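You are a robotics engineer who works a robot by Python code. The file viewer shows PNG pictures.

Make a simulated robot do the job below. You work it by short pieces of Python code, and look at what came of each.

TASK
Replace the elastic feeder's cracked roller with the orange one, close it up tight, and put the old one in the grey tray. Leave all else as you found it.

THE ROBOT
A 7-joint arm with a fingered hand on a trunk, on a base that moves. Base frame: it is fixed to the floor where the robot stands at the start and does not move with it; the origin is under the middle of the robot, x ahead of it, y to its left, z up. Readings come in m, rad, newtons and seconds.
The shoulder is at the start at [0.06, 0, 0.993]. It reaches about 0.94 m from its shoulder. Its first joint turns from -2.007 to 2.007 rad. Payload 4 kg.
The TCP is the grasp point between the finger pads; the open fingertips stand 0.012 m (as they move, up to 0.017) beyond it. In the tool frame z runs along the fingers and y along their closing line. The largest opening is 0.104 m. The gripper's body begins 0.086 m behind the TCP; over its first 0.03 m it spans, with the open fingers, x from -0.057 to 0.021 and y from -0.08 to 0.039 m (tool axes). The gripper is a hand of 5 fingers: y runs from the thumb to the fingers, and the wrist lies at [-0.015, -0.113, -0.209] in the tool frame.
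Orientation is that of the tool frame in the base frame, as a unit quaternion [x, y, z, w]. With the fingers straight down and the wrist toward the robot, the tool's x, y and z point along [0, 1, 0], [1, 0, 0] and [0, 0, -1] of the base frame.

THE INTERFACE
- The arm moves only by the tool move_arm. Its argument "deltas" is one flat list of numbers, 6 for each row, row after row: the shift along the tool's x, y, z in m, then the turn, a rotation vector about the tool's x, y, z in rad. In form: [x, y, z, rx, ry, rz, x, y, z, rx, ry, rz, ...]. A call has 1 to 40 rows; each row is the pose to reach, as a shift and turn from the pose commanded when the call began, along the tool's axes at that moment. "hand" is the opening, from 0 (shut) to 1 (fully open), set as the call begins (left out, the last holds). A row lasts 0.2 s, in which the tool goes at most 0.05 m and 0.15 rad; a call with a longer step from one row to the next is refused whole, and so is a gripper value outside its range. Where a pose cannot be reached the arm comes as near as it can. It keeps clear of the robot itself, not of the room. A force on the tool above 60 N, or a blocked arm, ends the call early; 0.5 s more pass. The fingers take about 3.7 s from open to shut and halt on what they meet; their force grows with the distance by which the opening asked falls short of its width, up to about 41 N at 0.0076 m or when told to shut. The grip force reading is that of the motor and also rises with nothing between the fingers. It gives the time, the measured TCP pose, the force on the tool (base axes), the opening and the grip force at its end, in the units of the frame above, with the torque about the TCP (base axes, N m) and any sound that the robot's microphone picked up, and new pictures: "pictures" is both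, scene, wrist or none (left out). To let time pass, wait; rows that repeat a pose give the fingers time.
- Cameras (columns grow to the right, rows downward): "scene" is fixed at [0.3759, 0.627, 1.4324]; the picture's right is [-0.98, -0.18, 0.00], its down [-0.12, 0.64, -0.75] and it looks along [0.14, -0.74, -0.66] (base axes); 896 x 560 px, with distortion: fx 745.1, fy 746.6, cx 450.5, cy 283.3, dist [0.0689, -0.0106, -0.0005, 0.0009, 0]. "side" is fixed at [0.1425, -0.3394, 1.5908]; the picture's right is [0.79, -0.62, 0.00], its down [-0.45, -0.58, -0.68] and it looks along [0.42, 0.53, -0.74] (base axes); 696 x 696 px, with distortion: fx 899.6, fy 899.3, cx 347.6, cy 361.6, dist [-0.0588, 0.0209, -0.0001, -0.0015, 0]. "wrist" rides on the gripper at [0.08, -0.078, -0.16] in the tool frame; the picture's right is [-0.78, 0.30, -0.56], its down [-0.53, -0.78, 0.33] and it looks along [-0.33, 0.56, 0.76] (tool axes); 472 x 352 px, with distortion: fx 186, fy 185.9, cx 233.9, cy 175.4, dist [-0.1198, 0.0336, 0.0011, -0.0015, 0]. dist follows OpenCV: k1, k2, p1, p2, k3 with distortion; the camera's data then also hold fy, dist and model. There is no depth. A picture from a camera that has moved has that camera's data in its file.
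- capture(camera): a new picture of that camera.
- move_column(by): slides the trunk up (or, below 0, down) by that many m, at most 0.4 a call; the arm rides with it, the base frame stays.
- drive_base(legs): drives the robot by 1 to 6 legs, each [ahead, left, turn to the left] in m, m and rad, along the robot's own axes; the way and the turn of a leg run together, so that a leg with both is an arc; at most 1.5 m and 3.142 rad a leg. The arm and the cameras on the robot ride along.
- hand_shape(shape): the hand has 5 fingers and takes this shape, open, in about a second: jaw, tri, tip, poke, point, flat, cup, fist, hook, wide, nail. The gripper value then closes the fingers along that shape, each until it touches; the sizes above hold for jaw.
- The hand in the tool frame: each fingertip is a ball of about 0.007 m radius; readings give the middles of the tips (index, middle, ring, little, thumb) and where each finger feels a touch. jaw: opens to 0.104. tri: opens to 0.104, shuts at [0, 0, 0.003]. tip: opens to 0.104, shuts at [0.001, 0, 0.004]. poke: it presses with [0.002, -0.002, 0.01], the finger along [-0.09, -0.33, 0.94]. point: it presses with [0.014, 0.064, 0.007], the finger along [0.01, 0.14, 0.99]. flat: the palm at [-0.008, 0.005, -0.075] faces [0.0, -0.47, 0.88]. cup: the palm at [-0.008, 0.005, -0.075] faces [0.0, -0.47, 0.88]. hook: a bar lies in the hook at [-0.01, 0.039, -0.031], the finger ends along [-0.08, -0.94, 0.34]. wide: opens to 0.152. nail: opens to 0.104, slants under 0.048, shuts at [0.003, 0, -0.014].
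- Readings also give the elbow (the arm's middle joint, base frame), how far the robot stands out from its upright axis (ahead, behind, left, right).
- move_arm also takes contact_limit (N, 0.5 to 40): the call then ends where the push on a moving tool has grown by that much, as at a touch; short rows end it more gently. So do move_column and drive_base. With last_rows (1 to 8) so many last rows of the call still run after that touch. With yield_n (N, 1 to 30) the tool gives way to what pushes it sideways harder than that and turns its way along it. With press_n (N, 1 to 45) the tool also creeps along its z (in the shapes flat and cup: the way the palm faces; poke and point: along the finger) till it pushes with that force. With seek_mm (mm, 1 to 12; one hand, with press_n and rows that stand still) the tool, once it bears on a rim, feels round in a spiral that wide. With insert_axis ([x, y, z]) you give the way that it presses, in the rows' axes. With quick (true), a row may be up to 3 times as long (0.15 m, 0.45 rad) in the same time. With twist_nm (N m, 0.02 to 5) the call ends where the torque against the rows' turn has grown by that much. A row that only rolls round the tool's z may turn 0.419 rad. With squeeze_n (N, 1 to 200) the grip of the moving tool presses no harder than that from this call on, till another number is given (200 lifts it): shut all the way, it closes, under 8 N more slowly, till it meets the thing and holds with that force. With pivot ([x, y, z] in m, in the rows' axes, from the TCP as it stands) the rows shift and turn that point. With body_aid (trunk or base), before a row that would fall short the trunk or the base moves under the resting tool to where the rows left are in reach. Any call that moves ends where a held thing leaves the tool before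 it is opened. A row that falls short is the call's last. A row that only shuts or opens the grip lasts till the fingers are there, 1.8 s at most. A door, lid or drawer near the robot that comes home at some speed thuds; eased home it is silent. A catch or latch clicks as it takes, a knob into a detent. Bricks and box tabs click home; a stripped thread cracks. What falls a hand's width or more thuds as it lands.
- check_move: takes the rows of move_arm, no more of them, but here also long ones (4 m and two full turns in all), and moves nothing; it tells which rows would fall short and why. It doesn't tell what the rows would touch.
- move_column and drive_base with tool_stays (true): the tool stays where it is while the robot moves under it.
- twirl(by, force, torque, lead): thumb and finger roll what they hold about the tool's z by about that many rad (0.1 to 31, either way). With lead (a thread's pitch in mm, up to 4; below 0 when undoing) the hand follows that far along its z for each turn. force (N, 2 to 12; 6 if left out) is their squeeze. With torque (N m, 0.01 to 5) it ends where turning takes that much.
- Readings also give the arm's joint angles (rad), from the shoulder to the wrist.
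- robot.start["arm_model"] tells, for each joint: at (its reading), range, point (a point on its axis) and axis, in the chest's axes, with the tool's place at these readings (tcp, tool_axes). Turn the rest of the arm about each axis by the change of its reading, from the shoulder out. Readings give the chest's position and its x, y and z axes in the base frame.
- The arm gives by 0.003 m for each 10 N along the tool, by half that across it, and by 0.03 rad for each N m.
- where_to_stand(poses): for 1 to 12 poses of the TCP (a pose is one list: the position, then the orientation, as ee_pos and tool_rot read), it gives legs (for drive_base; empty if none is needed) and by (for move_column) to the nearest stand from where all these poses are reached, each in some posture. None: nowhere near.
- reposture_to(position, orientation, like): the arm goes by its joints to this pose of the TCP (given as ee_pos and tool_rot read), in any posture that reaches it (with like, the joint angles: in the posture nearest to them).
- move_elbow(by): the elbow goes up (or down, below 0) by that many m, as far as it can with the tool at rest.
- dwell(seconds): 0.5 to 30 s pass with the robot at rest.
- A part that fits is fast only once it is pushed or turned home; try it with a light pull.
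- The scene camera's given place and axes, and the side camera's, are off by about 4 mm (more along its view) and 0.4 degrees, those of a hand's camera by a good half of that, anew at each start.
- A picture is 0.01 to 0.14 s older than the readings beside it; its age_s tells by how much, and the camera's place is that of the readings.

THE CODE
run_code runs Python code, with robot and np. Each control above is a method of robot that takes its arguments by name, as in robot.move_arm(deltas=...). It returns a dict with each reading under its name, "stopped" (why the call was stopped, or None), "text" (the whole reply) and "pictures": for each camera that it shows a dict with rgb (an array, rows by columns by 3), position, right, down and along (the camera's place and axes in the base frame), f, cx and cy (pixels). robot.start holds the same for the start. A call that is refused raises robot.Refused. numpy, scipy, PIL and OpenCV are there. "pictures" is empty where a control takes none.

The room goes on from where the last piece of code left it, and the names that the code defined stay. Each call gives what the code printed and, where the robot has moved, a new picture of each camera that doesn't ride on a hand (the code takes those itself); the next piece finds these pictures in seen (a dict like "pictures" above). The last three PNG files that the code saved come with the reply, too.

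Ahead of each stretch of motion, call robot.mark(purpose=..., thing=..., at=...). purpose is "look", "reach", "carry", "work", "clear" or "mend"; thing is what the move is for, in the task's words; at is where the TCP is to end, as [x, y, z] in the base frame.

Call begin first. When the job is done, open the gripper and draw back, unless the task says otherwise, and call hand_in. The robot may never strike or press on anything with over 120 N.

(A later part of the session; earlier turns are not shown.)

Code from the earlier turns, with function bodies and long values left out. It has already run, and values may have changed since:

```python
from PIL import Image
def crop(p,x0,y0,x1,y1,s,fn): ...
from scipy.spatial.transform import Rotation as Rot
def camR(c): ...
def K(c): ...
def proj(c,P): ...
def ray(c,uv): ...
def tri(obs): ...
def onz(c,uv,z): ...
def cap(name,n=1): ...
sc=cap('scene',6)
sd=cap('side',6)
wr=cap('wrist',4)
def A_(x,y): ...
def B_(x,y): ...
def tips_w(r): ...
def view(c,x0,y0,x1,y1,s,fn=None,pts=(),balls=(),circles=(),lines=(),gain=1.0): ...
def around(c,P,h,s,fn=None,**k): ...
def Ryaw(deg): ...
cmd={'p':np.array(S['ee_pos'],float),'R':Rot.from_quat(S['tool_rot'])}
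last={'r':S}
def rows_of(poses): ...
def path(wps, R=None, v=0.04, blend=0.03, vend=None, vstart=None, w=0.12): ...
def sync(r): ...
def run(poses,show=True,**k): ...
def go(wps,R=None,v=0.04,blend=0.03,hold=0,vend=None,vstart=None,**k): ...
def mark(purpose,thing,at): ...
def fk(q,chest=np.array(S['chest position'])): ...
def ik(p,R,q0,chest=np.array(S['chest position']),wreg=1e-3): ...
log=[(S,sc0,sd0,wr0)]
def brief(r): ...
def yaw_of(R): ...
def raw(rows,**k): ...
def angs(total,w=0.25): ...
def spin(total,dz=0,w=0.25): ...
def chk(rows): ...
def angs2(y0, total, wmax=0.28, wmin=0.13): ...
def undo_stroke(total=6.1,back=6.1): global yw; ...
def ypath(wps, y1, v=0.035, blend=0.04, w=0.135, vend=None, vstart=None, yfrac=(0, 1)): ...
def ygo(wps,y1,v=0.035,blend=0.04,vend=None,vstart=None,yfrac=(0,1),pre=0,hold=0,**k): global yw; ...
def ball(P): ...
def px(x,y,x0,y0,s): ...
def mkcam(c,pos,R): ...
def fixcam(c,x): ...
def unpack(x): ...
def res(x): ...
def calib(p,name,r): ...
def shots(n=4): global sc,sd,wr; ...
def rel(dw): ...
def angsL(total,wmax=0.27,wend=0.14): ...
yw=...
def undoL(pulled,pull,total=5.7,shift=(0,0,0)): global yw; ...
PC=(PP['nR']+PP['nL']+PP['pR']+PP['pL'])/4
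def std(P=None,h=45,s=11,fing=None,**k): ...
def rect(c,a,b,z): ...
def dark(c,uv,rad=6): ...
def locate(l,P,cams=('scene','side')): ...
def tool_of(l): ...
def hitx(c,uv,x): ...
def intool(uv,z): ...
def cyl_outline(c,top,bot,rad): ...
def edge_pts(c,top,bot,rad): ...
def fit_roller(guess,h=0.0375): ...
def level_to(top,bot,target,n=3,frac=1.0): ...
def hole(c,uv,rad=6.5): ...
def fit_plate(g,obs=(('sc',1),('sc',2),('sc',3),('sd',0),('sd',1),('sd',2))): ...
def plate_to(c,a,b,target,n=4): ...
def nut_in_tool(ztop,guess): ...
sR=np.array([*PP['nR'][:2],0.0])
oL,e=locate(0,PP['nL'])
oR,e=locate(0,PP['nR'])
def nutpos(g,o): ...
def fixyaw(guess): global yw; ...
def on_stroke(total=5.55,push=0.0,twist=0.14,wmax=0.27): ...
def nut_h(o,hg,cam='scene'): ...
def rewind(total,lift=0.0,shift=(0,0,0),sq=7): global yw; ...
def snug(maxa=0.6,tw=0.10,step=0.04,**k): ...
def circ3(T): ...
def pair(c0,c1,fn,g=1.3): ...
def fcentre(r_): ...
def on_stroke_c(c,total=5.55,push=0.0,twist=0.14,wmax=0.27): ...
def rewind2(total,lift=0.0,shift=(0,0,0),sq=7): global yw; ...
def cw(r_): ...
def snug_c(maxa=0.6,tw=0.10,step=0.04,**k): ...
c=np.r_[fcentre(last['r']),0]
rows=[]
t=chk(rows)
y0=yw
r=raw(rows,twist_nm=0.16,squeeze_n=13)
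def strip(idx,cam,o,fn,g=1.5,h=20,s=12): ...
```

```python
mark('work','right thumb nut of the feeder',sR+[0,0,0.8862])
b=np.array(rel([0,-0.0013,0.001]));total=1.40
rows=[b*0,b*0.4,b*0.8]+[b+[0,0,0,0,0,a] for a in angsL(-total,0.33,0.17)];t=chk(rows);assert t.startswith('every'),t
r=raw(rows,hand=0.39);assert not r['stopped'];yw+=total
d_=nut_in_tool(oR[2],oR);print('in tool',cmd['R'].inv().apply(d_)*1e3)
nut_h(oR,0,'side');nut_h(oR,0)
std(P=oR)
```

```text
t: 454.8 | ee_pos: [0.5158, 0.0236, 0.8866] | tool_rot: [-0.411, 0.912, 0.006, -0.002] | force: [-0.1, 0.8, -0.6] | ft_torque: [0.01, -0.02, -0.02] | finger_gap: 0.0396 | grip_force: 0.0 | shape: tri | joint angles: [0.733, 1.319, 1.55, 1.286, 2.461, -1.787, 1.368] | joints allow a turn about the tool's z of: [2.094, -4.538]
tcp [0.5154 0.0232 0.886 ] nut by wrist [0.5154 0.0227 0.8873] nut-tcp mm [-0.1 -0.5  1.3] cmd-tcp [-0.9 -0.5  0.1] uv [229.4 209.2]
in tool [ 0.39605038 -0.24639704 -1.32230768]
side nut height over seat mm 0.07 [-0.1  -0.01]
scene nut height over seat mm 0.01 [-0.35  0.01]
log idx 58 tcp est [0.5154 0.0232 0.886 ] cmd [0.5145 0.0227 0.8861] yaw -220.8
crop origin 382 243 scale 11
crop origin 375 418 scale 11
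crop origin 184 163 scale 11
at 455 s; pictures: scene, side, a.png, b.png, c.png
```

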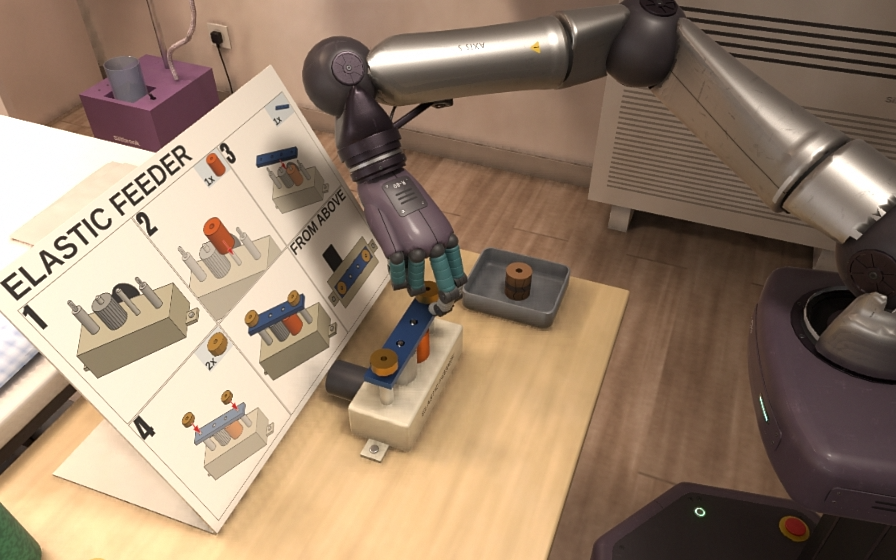

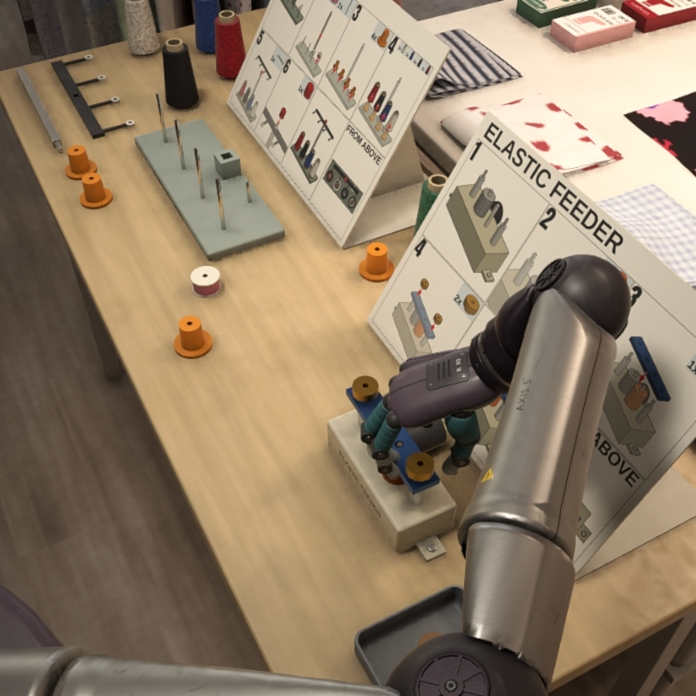

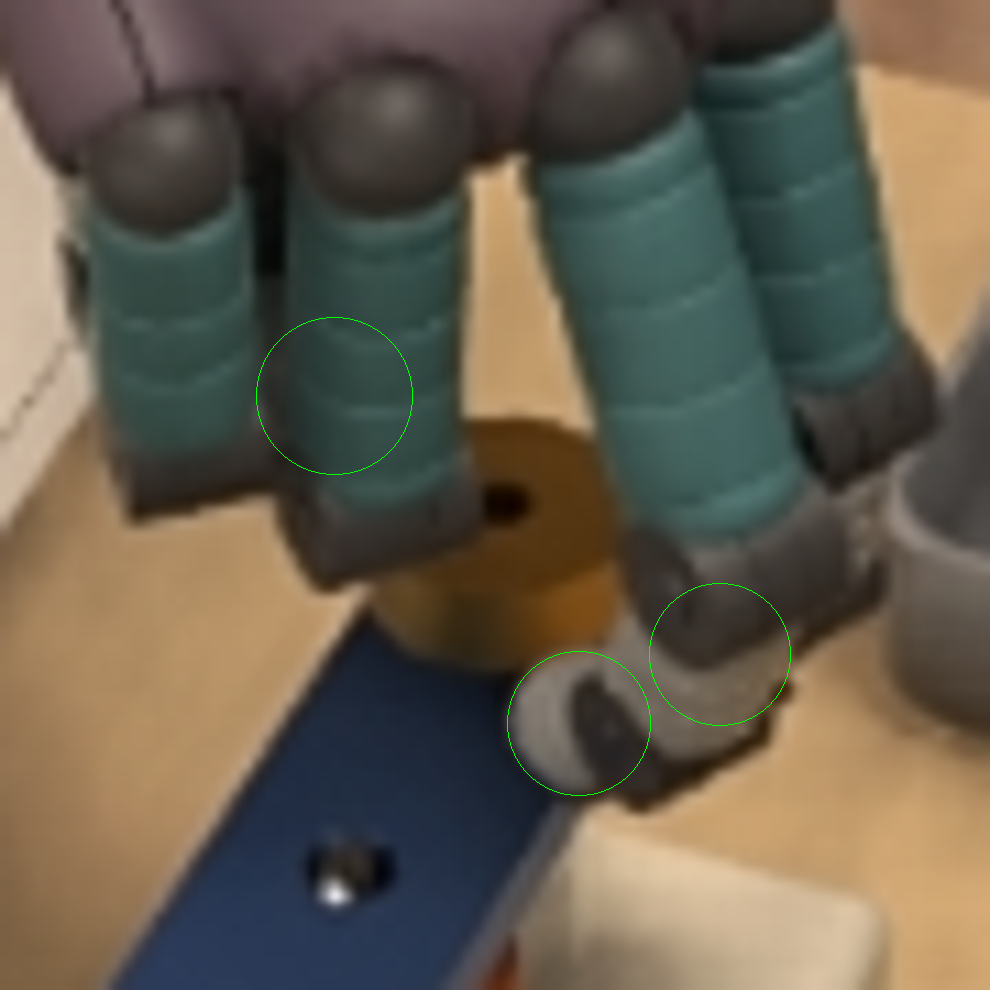

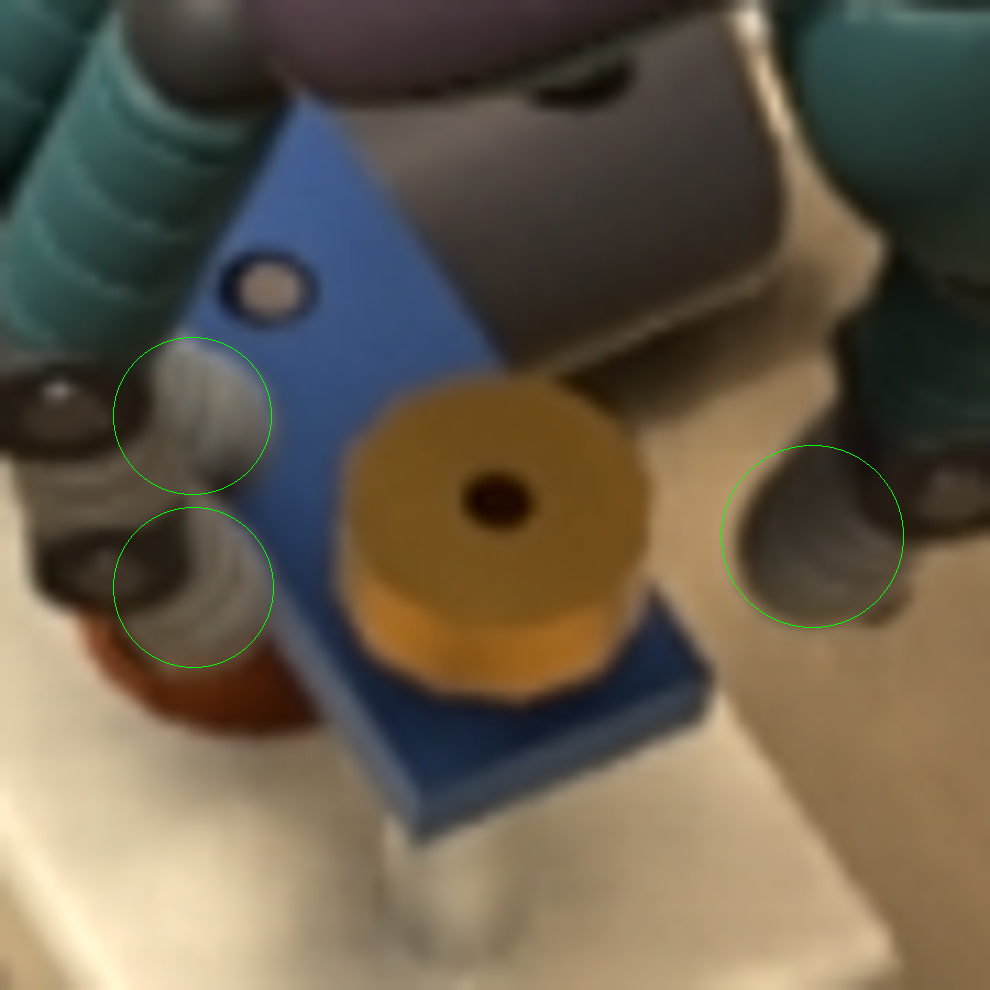

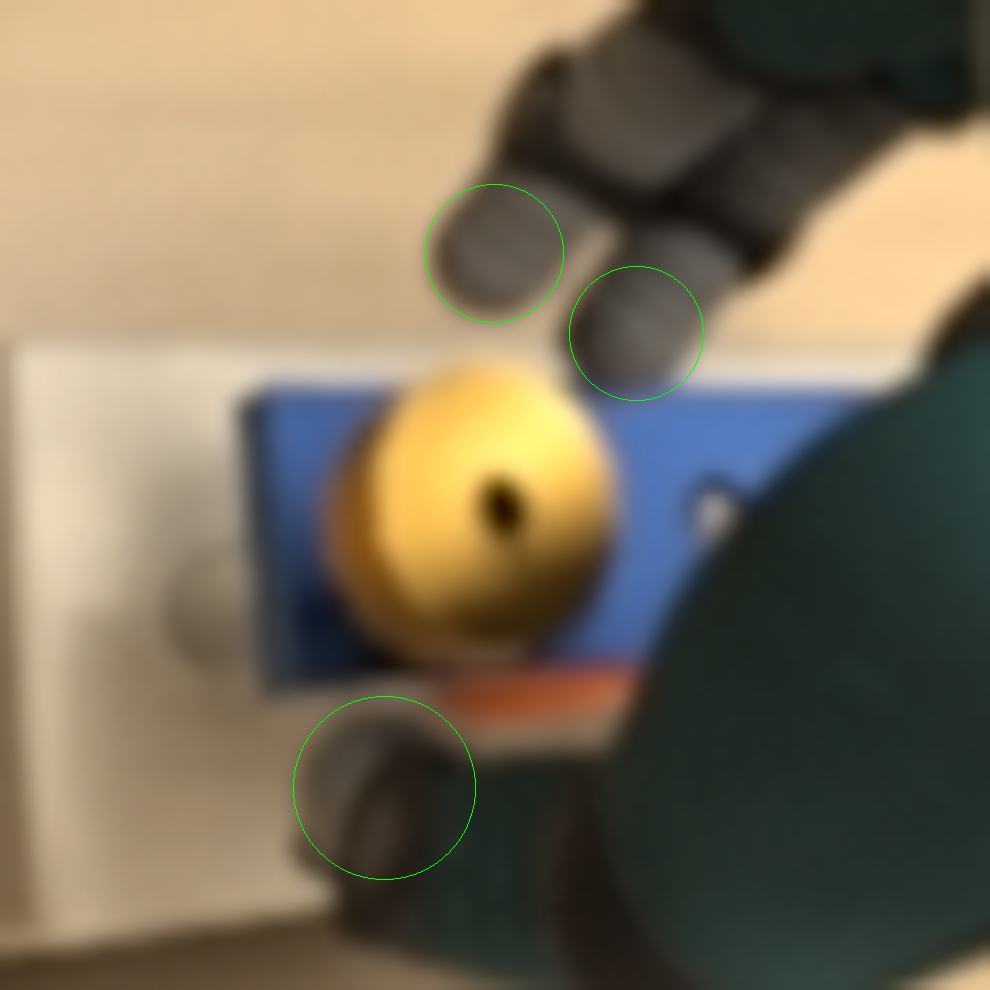

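```python
r=raw([[0]*6],hand=0.0,squeeze_n=12);print('centre',fcentre(r)*1e3)
assert 0.016<r['finger_gap']<0.028 and np.linalg.norm(r['force'])<7
r=snug(maxa=0.6,tw=0.27,squeeze_n=13);print('centre',fcentre(r)*1e3,np.degrees(yw))
nut_h(oR,0,'side')
std(P=oR)
strip([0,55,58,59],'side',oR,'a.png')
```

```text
t: 456.6 | ee_pos: [0.5162, 0.0236, 0.8865] | tool_rot: [-0.41, 0.912, 0.005, -0.003] | force: [1.0, -0.4, 0.4] | mean force: [0.32, 0.13, 0.18] | ft_torque: [-0.04, 0.0, 0.02] | finger_gap: 0.0206 | grip_force: 9.4 | shape: tri | touch: [[0.0074, 0.0131, 0.0043], [-0.0051, 0.0138, 0.0029], -, -, [0.0007, -0.0123, 0.0028]] | joint angles: [0.733, 1.318, 1.55, 1.286, 2.461, -1.787, 1.37] | joints allow a turn about the tool's z of: [2.094, -4.538]
centre [1.42676752 2.04552884]
t: 461.7 | ee_pos: [0.516, 0.0228, 0.8861] | tool_rot: [-0.129, 0.992, 0.003, -0.004] | force: [5.3, -0.3, -0.1] | ft_torque: [0.02, 0.04, 0.24] | finger_gap: 0.0193 | grip_force: 12.5 | shape: tri | touch: [[0.0057, 0.0122, 0.0036], [-0.0061, 0.0121, 0.0033], -, -, [-0.0013, -0.0124, 0.0039]] | joint angles: [0.927, 1.264, 1.545, 1.484, 2.51, -1.4, 1.81] | joints allow a turn about the tool's z of: [1.396, -5.061]
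turned 0.6
centre [1.95898732 0.82580716] -255.22035745138606
side nut height over seat mm -0.13 [0.39 0.04]
log idx 59 tcp est [0.5163 0.0233 0.8865] cmd [0.5145 0.0227 0.8861] yaw -255.2
crop origin 382 243 scale 11
crop origin 375 418 scale 11
crop origin 183 163 scale 11
crop origin 400 446 scale 12
crop origin 400 446 scale 12
crop origin 400 446 scale 12
crop origin 400 446 scale 12
at 462 s; pictures: scene, side, b.png, c.png, a.png
```

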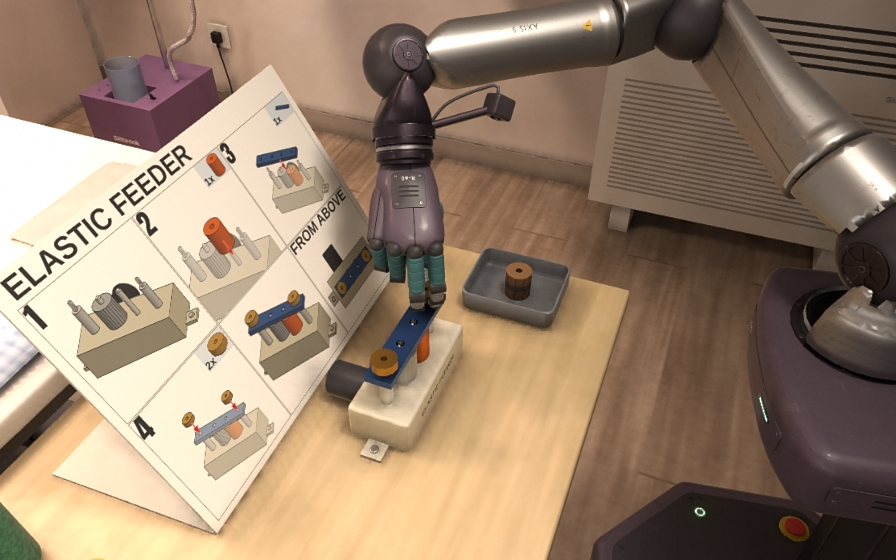

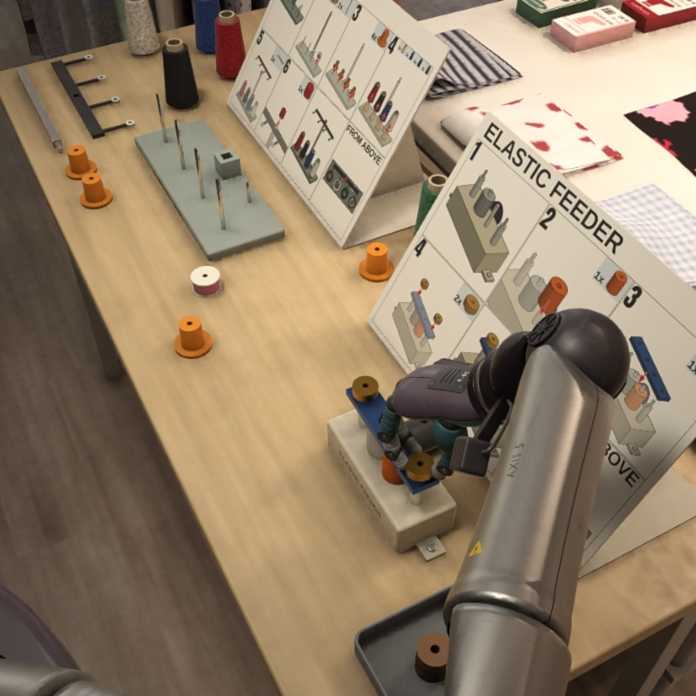

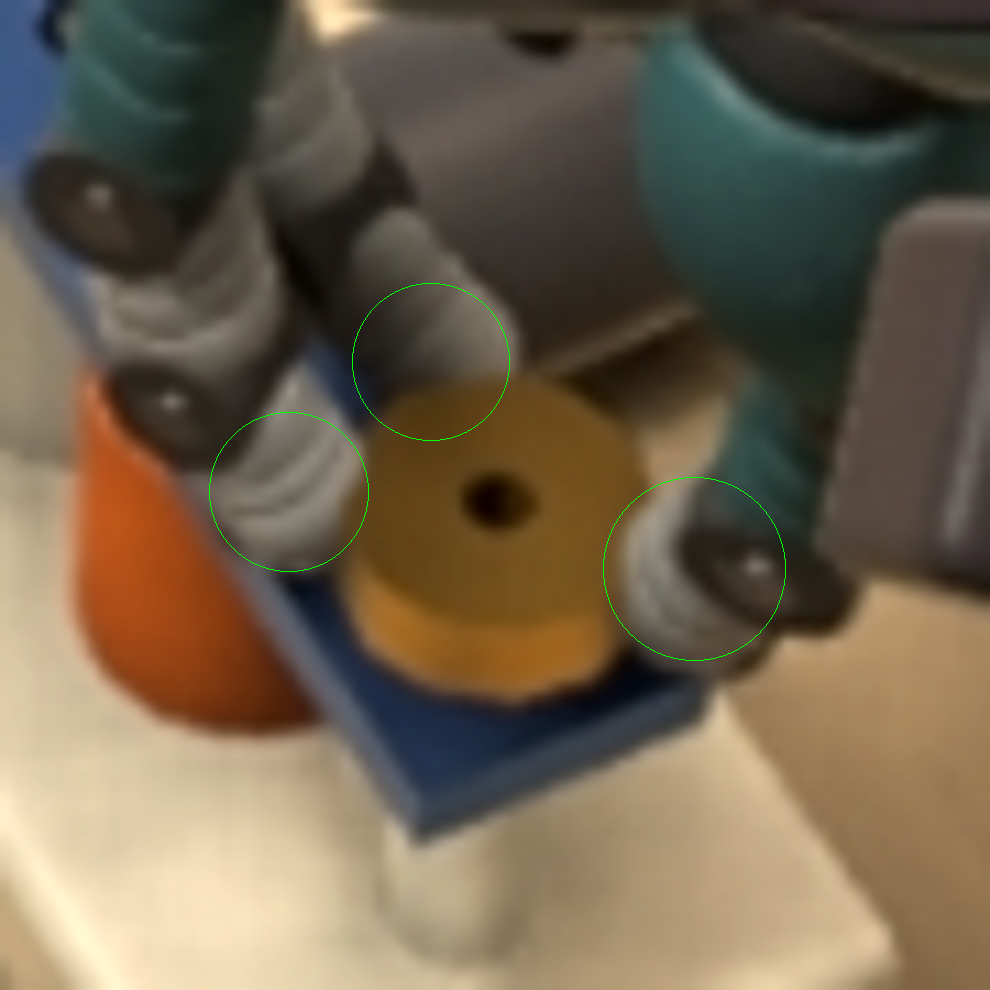

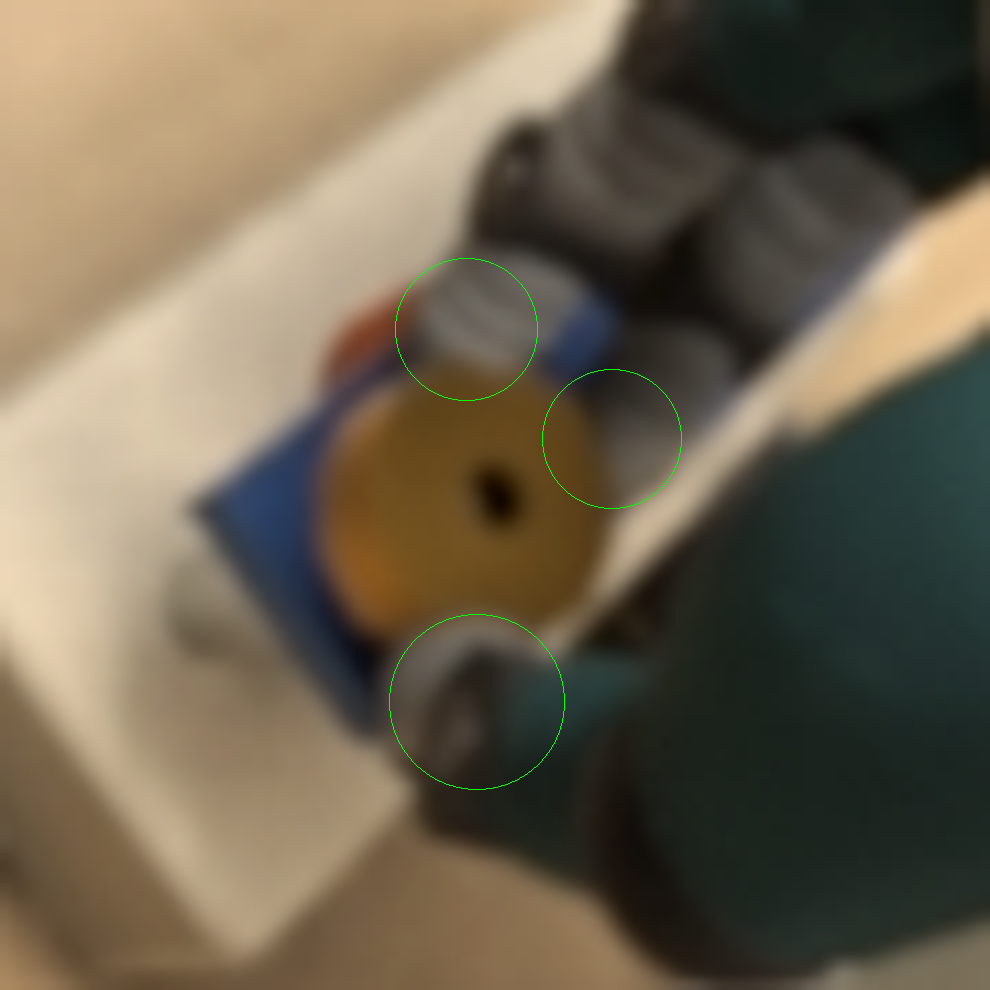

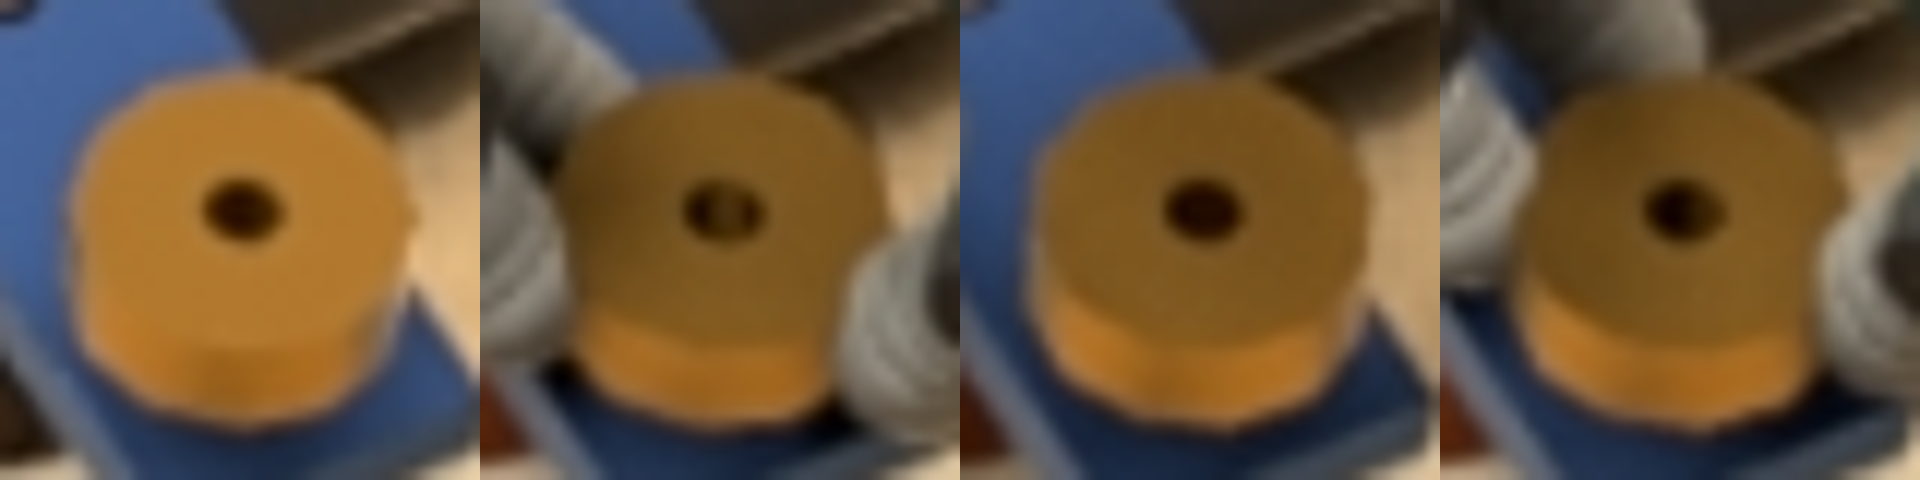

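```python
end=np.array([0.40,0.0,1.03])
mark('clear','right thumb nut of the feeder',end)
r=raw([[0]*6],hand=0.42)
assert r['finger_gap']>0.035 and np.linalg.norm(r['force'])<4
p0=cmd['p'].copy();p1=p0+[0,0,0.11]
n=16;S=[(lambda s:3*s*s-2*s**3)(k/n) for k in range(1,n+1)]
rows=[rel((1-s)**2*p0+2*s*(1-s)*p1+s*s*end-p0) for s in S]
t=chk(rows);print(t);assert t.startswith('every')
r=raw(rows,hand=1.0)
for o in (oR,oL):
    nut_h(o,0);nut_h(o,0,'side')
shots(6)
around(sc,PC-[0,0,0.03],120,4,'a.png');around(sd,PC-[0,0,0.03],120,4,'b.png');Image.fromarray(np.clip(wr['rgb'],0,255).astype(np.uint8)).resize((944,704),Image.BICUBIC).save('c.png')
```

```text
t: 464.1 | ee_pos: [0.5163, 0.0233, 0.8866] | tool_rot: [-0.131, 0.991, 0.002, -0.005] | force: [-0.1, 0.7, -0.2] | mean force: [0.76, 0.06, 0.05] | ft_torque: [0.04, -0.02, 0.0] | finger_gap: 0.0431 | grip_force: 0.0 | shape: tri | joint angles: [0.922, 1.264, 1.543, 1.477, 2.512, -1.407, 1.806] | joints allow a turn about the tool's z of: [1.396, -5.061]
every row is in reach
t: 467.7 | ee_pos: [0.3997, 0.0003, 1.0292] | tool_rot: [-0.124, 0.992, 0.003, -0.005] | force: [-0.1, -0.1, -0.8] | ft_torque: [0.03, 0.02, 0.01] | finger_gap: 0.0986 | grip_force: 0.0 | shape: tri | joint angles: [1.213, 1.159, 1.965, 1.677, 2.651, -1.611, 2.058] | joints allow a turn about the tool's z of: [1.222, -1.047]
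scene nut height over seat mm 0.04 [ 0.09 -0.  ]
side nut height over seat mm 3.5 [1.27 0.13]
scene nut height over seat mm -0.11 [-0.03  0.  ]
side nut height over seat mm -10.53 [-3.07 -0.07]
log idx 60 tcp est [3.9970e-01 5.0000e-04 1.0296e+00] cmd [0.4  0.   1.03] yaw -255.2
crop origin 288 232 scale 4
crop origin 270 330 scale 4
at 468 s; pictures: scene, side, a.png, b.png, c.png
```

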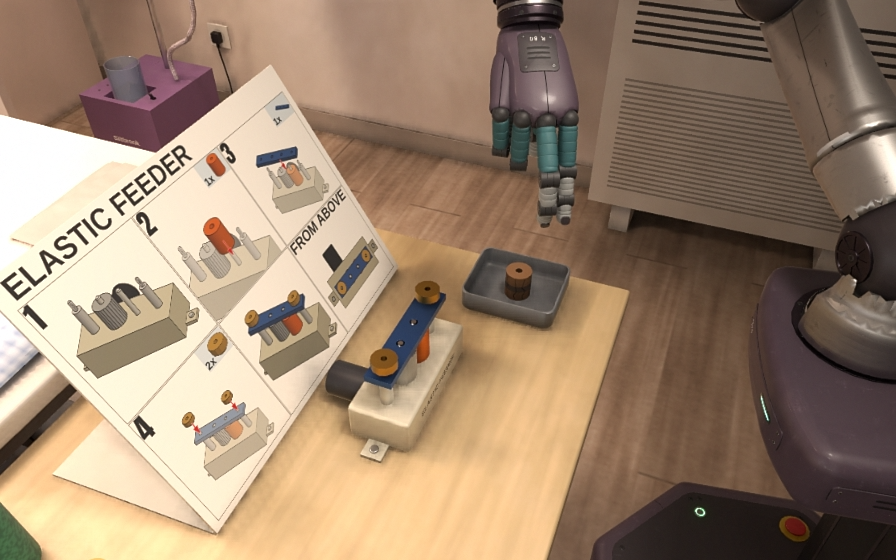

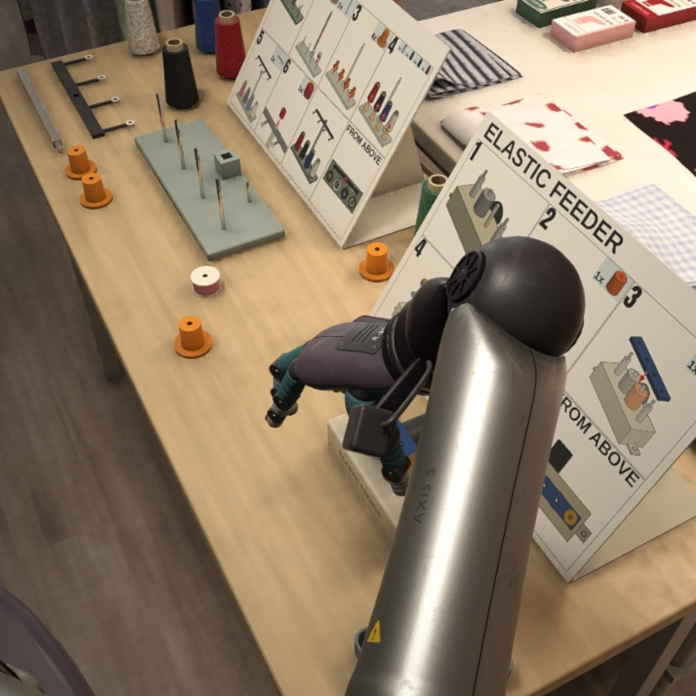

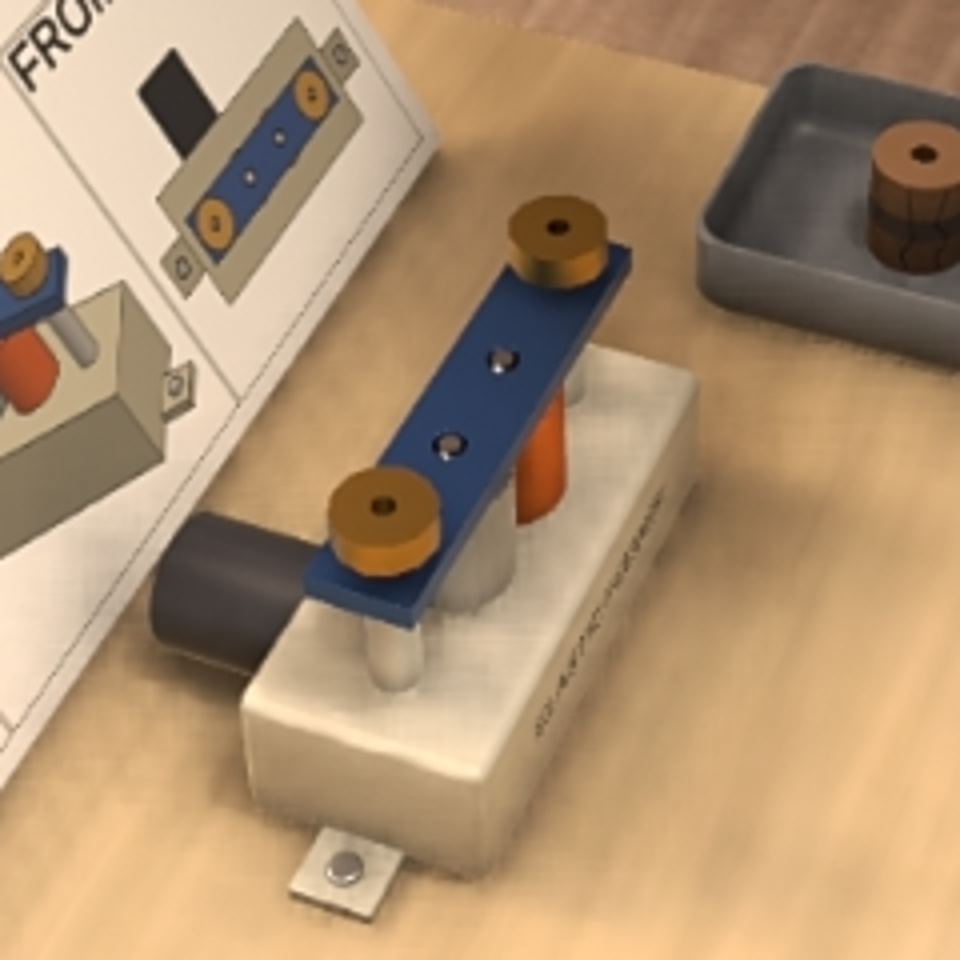

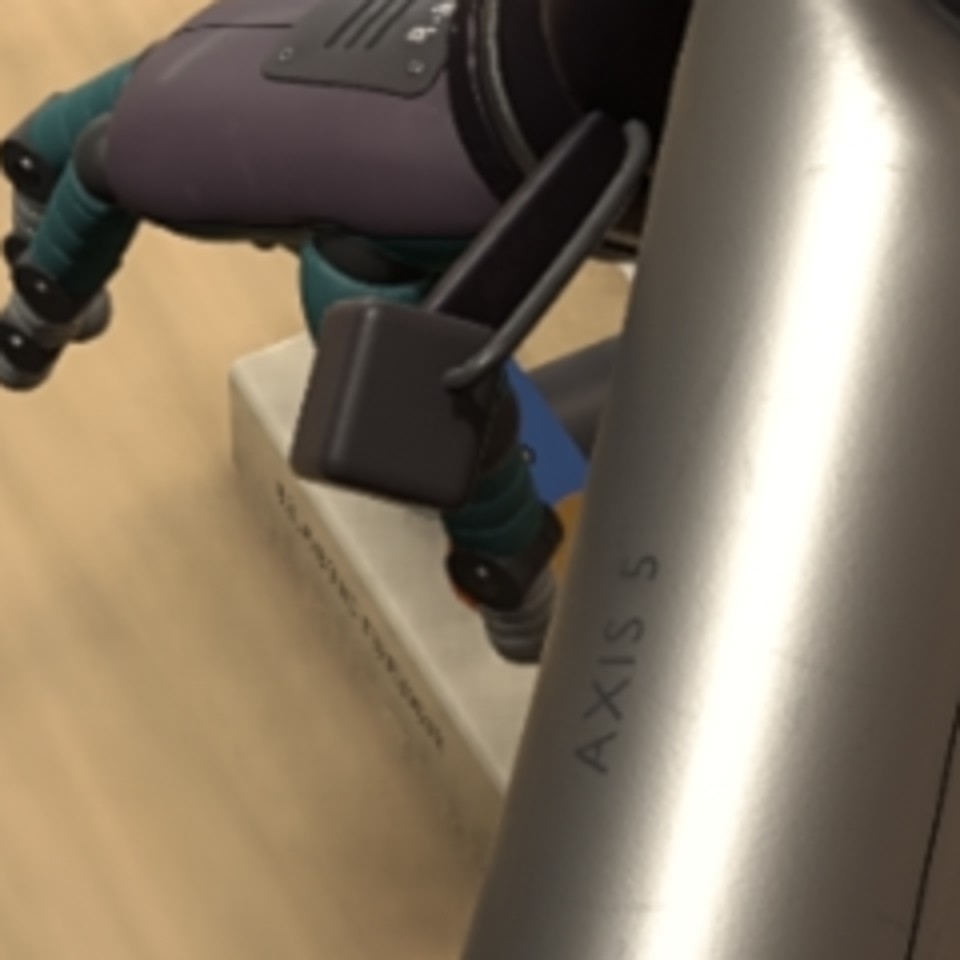

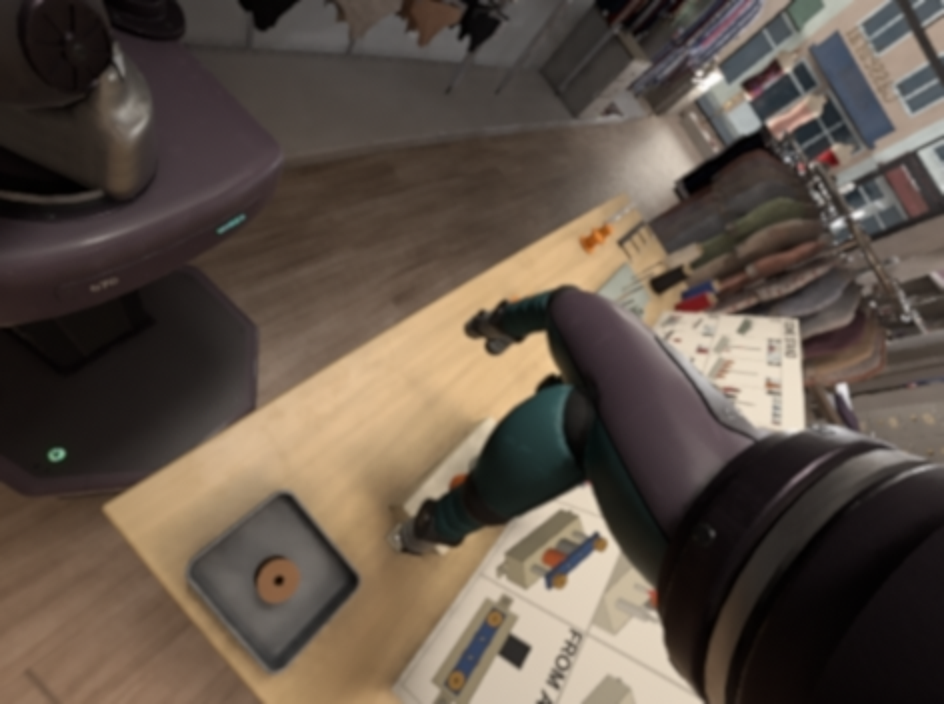

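```python
def u8(a): return np.clip(a,0,255).astype(np.uint8)
for k,fn in ((1,'a.png'),(2,'b.png')):
    A=log[0][k]['rgb'].astype(float);B=log[-1][k]['rgb'].astype(float)
    g=np.median((A+5)/(B+5),axis=(0,1))
    Image.fromarray(u8(np.hstack([A,np.abs(A-B*g)*3]))).save(fn)
ims=[around(calib(log[i][1],'scene',None),PC-[0,0,0.015],75,6,None) for i in (0,-1)]
W=Image.new('RGB',(ims[0].width*2,ims[0].height));W.paste(ims[0],(0,0));W.paste(ims[1],(ims[0].width,0));W.save('c.png')
```

```text
crop origin 332 267 scale 6
crop origin 332 267 scale 6
at 468 s; pictures: a.png, b.png, c.png
```

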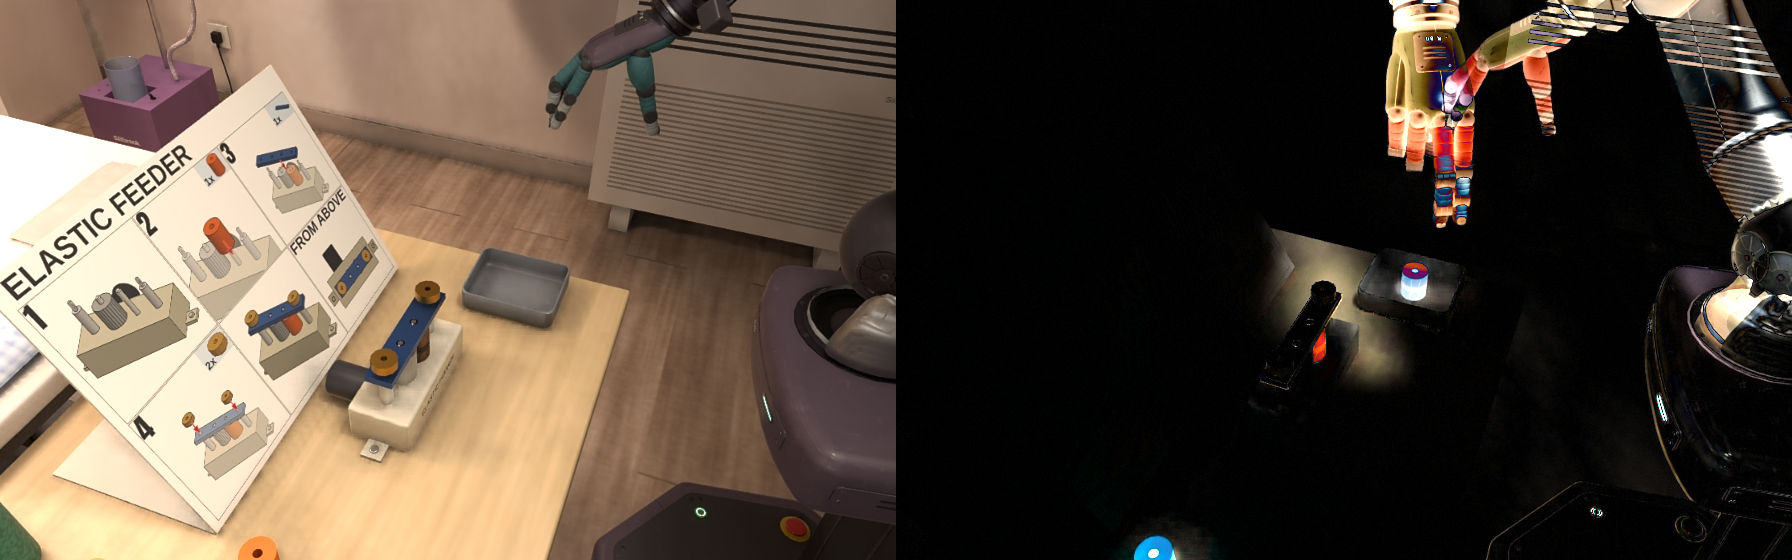

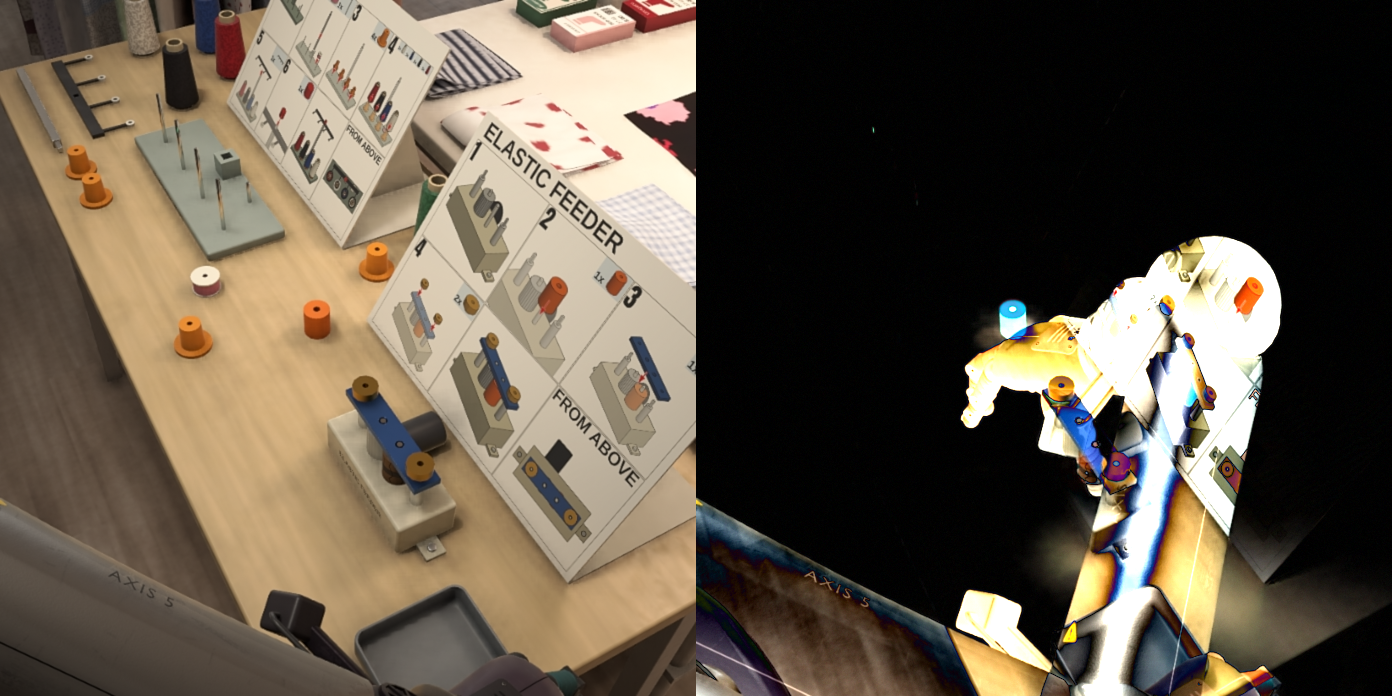

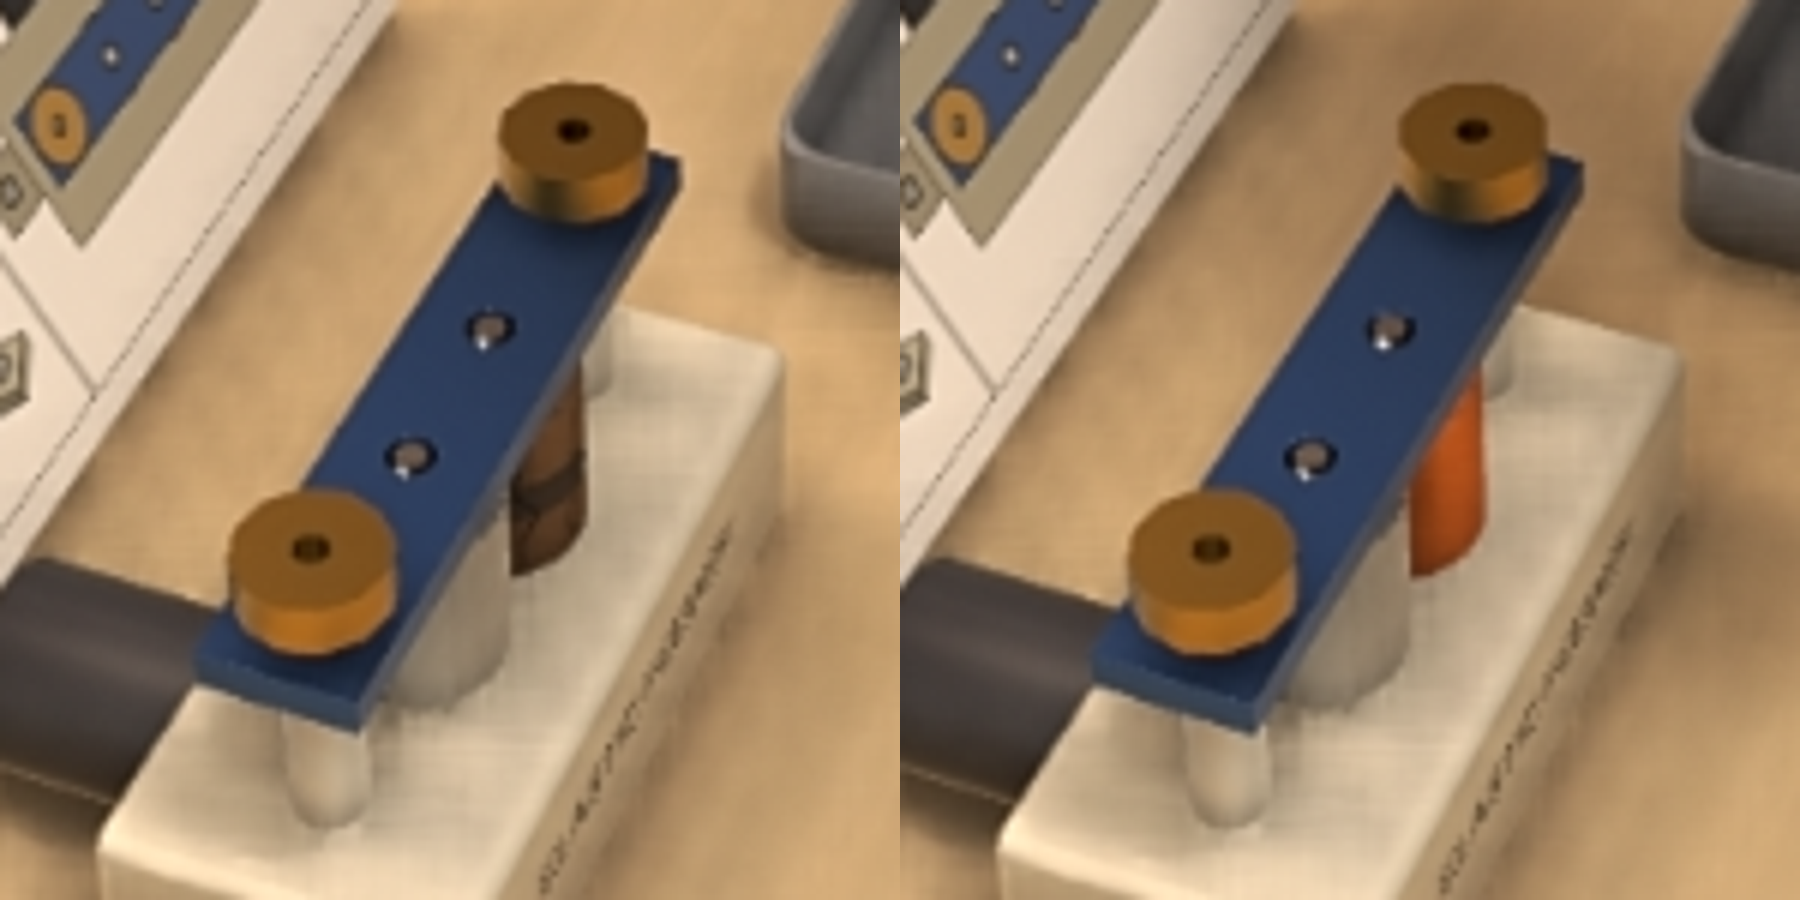

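Request:
hand_in()

```text
Handed in.
```

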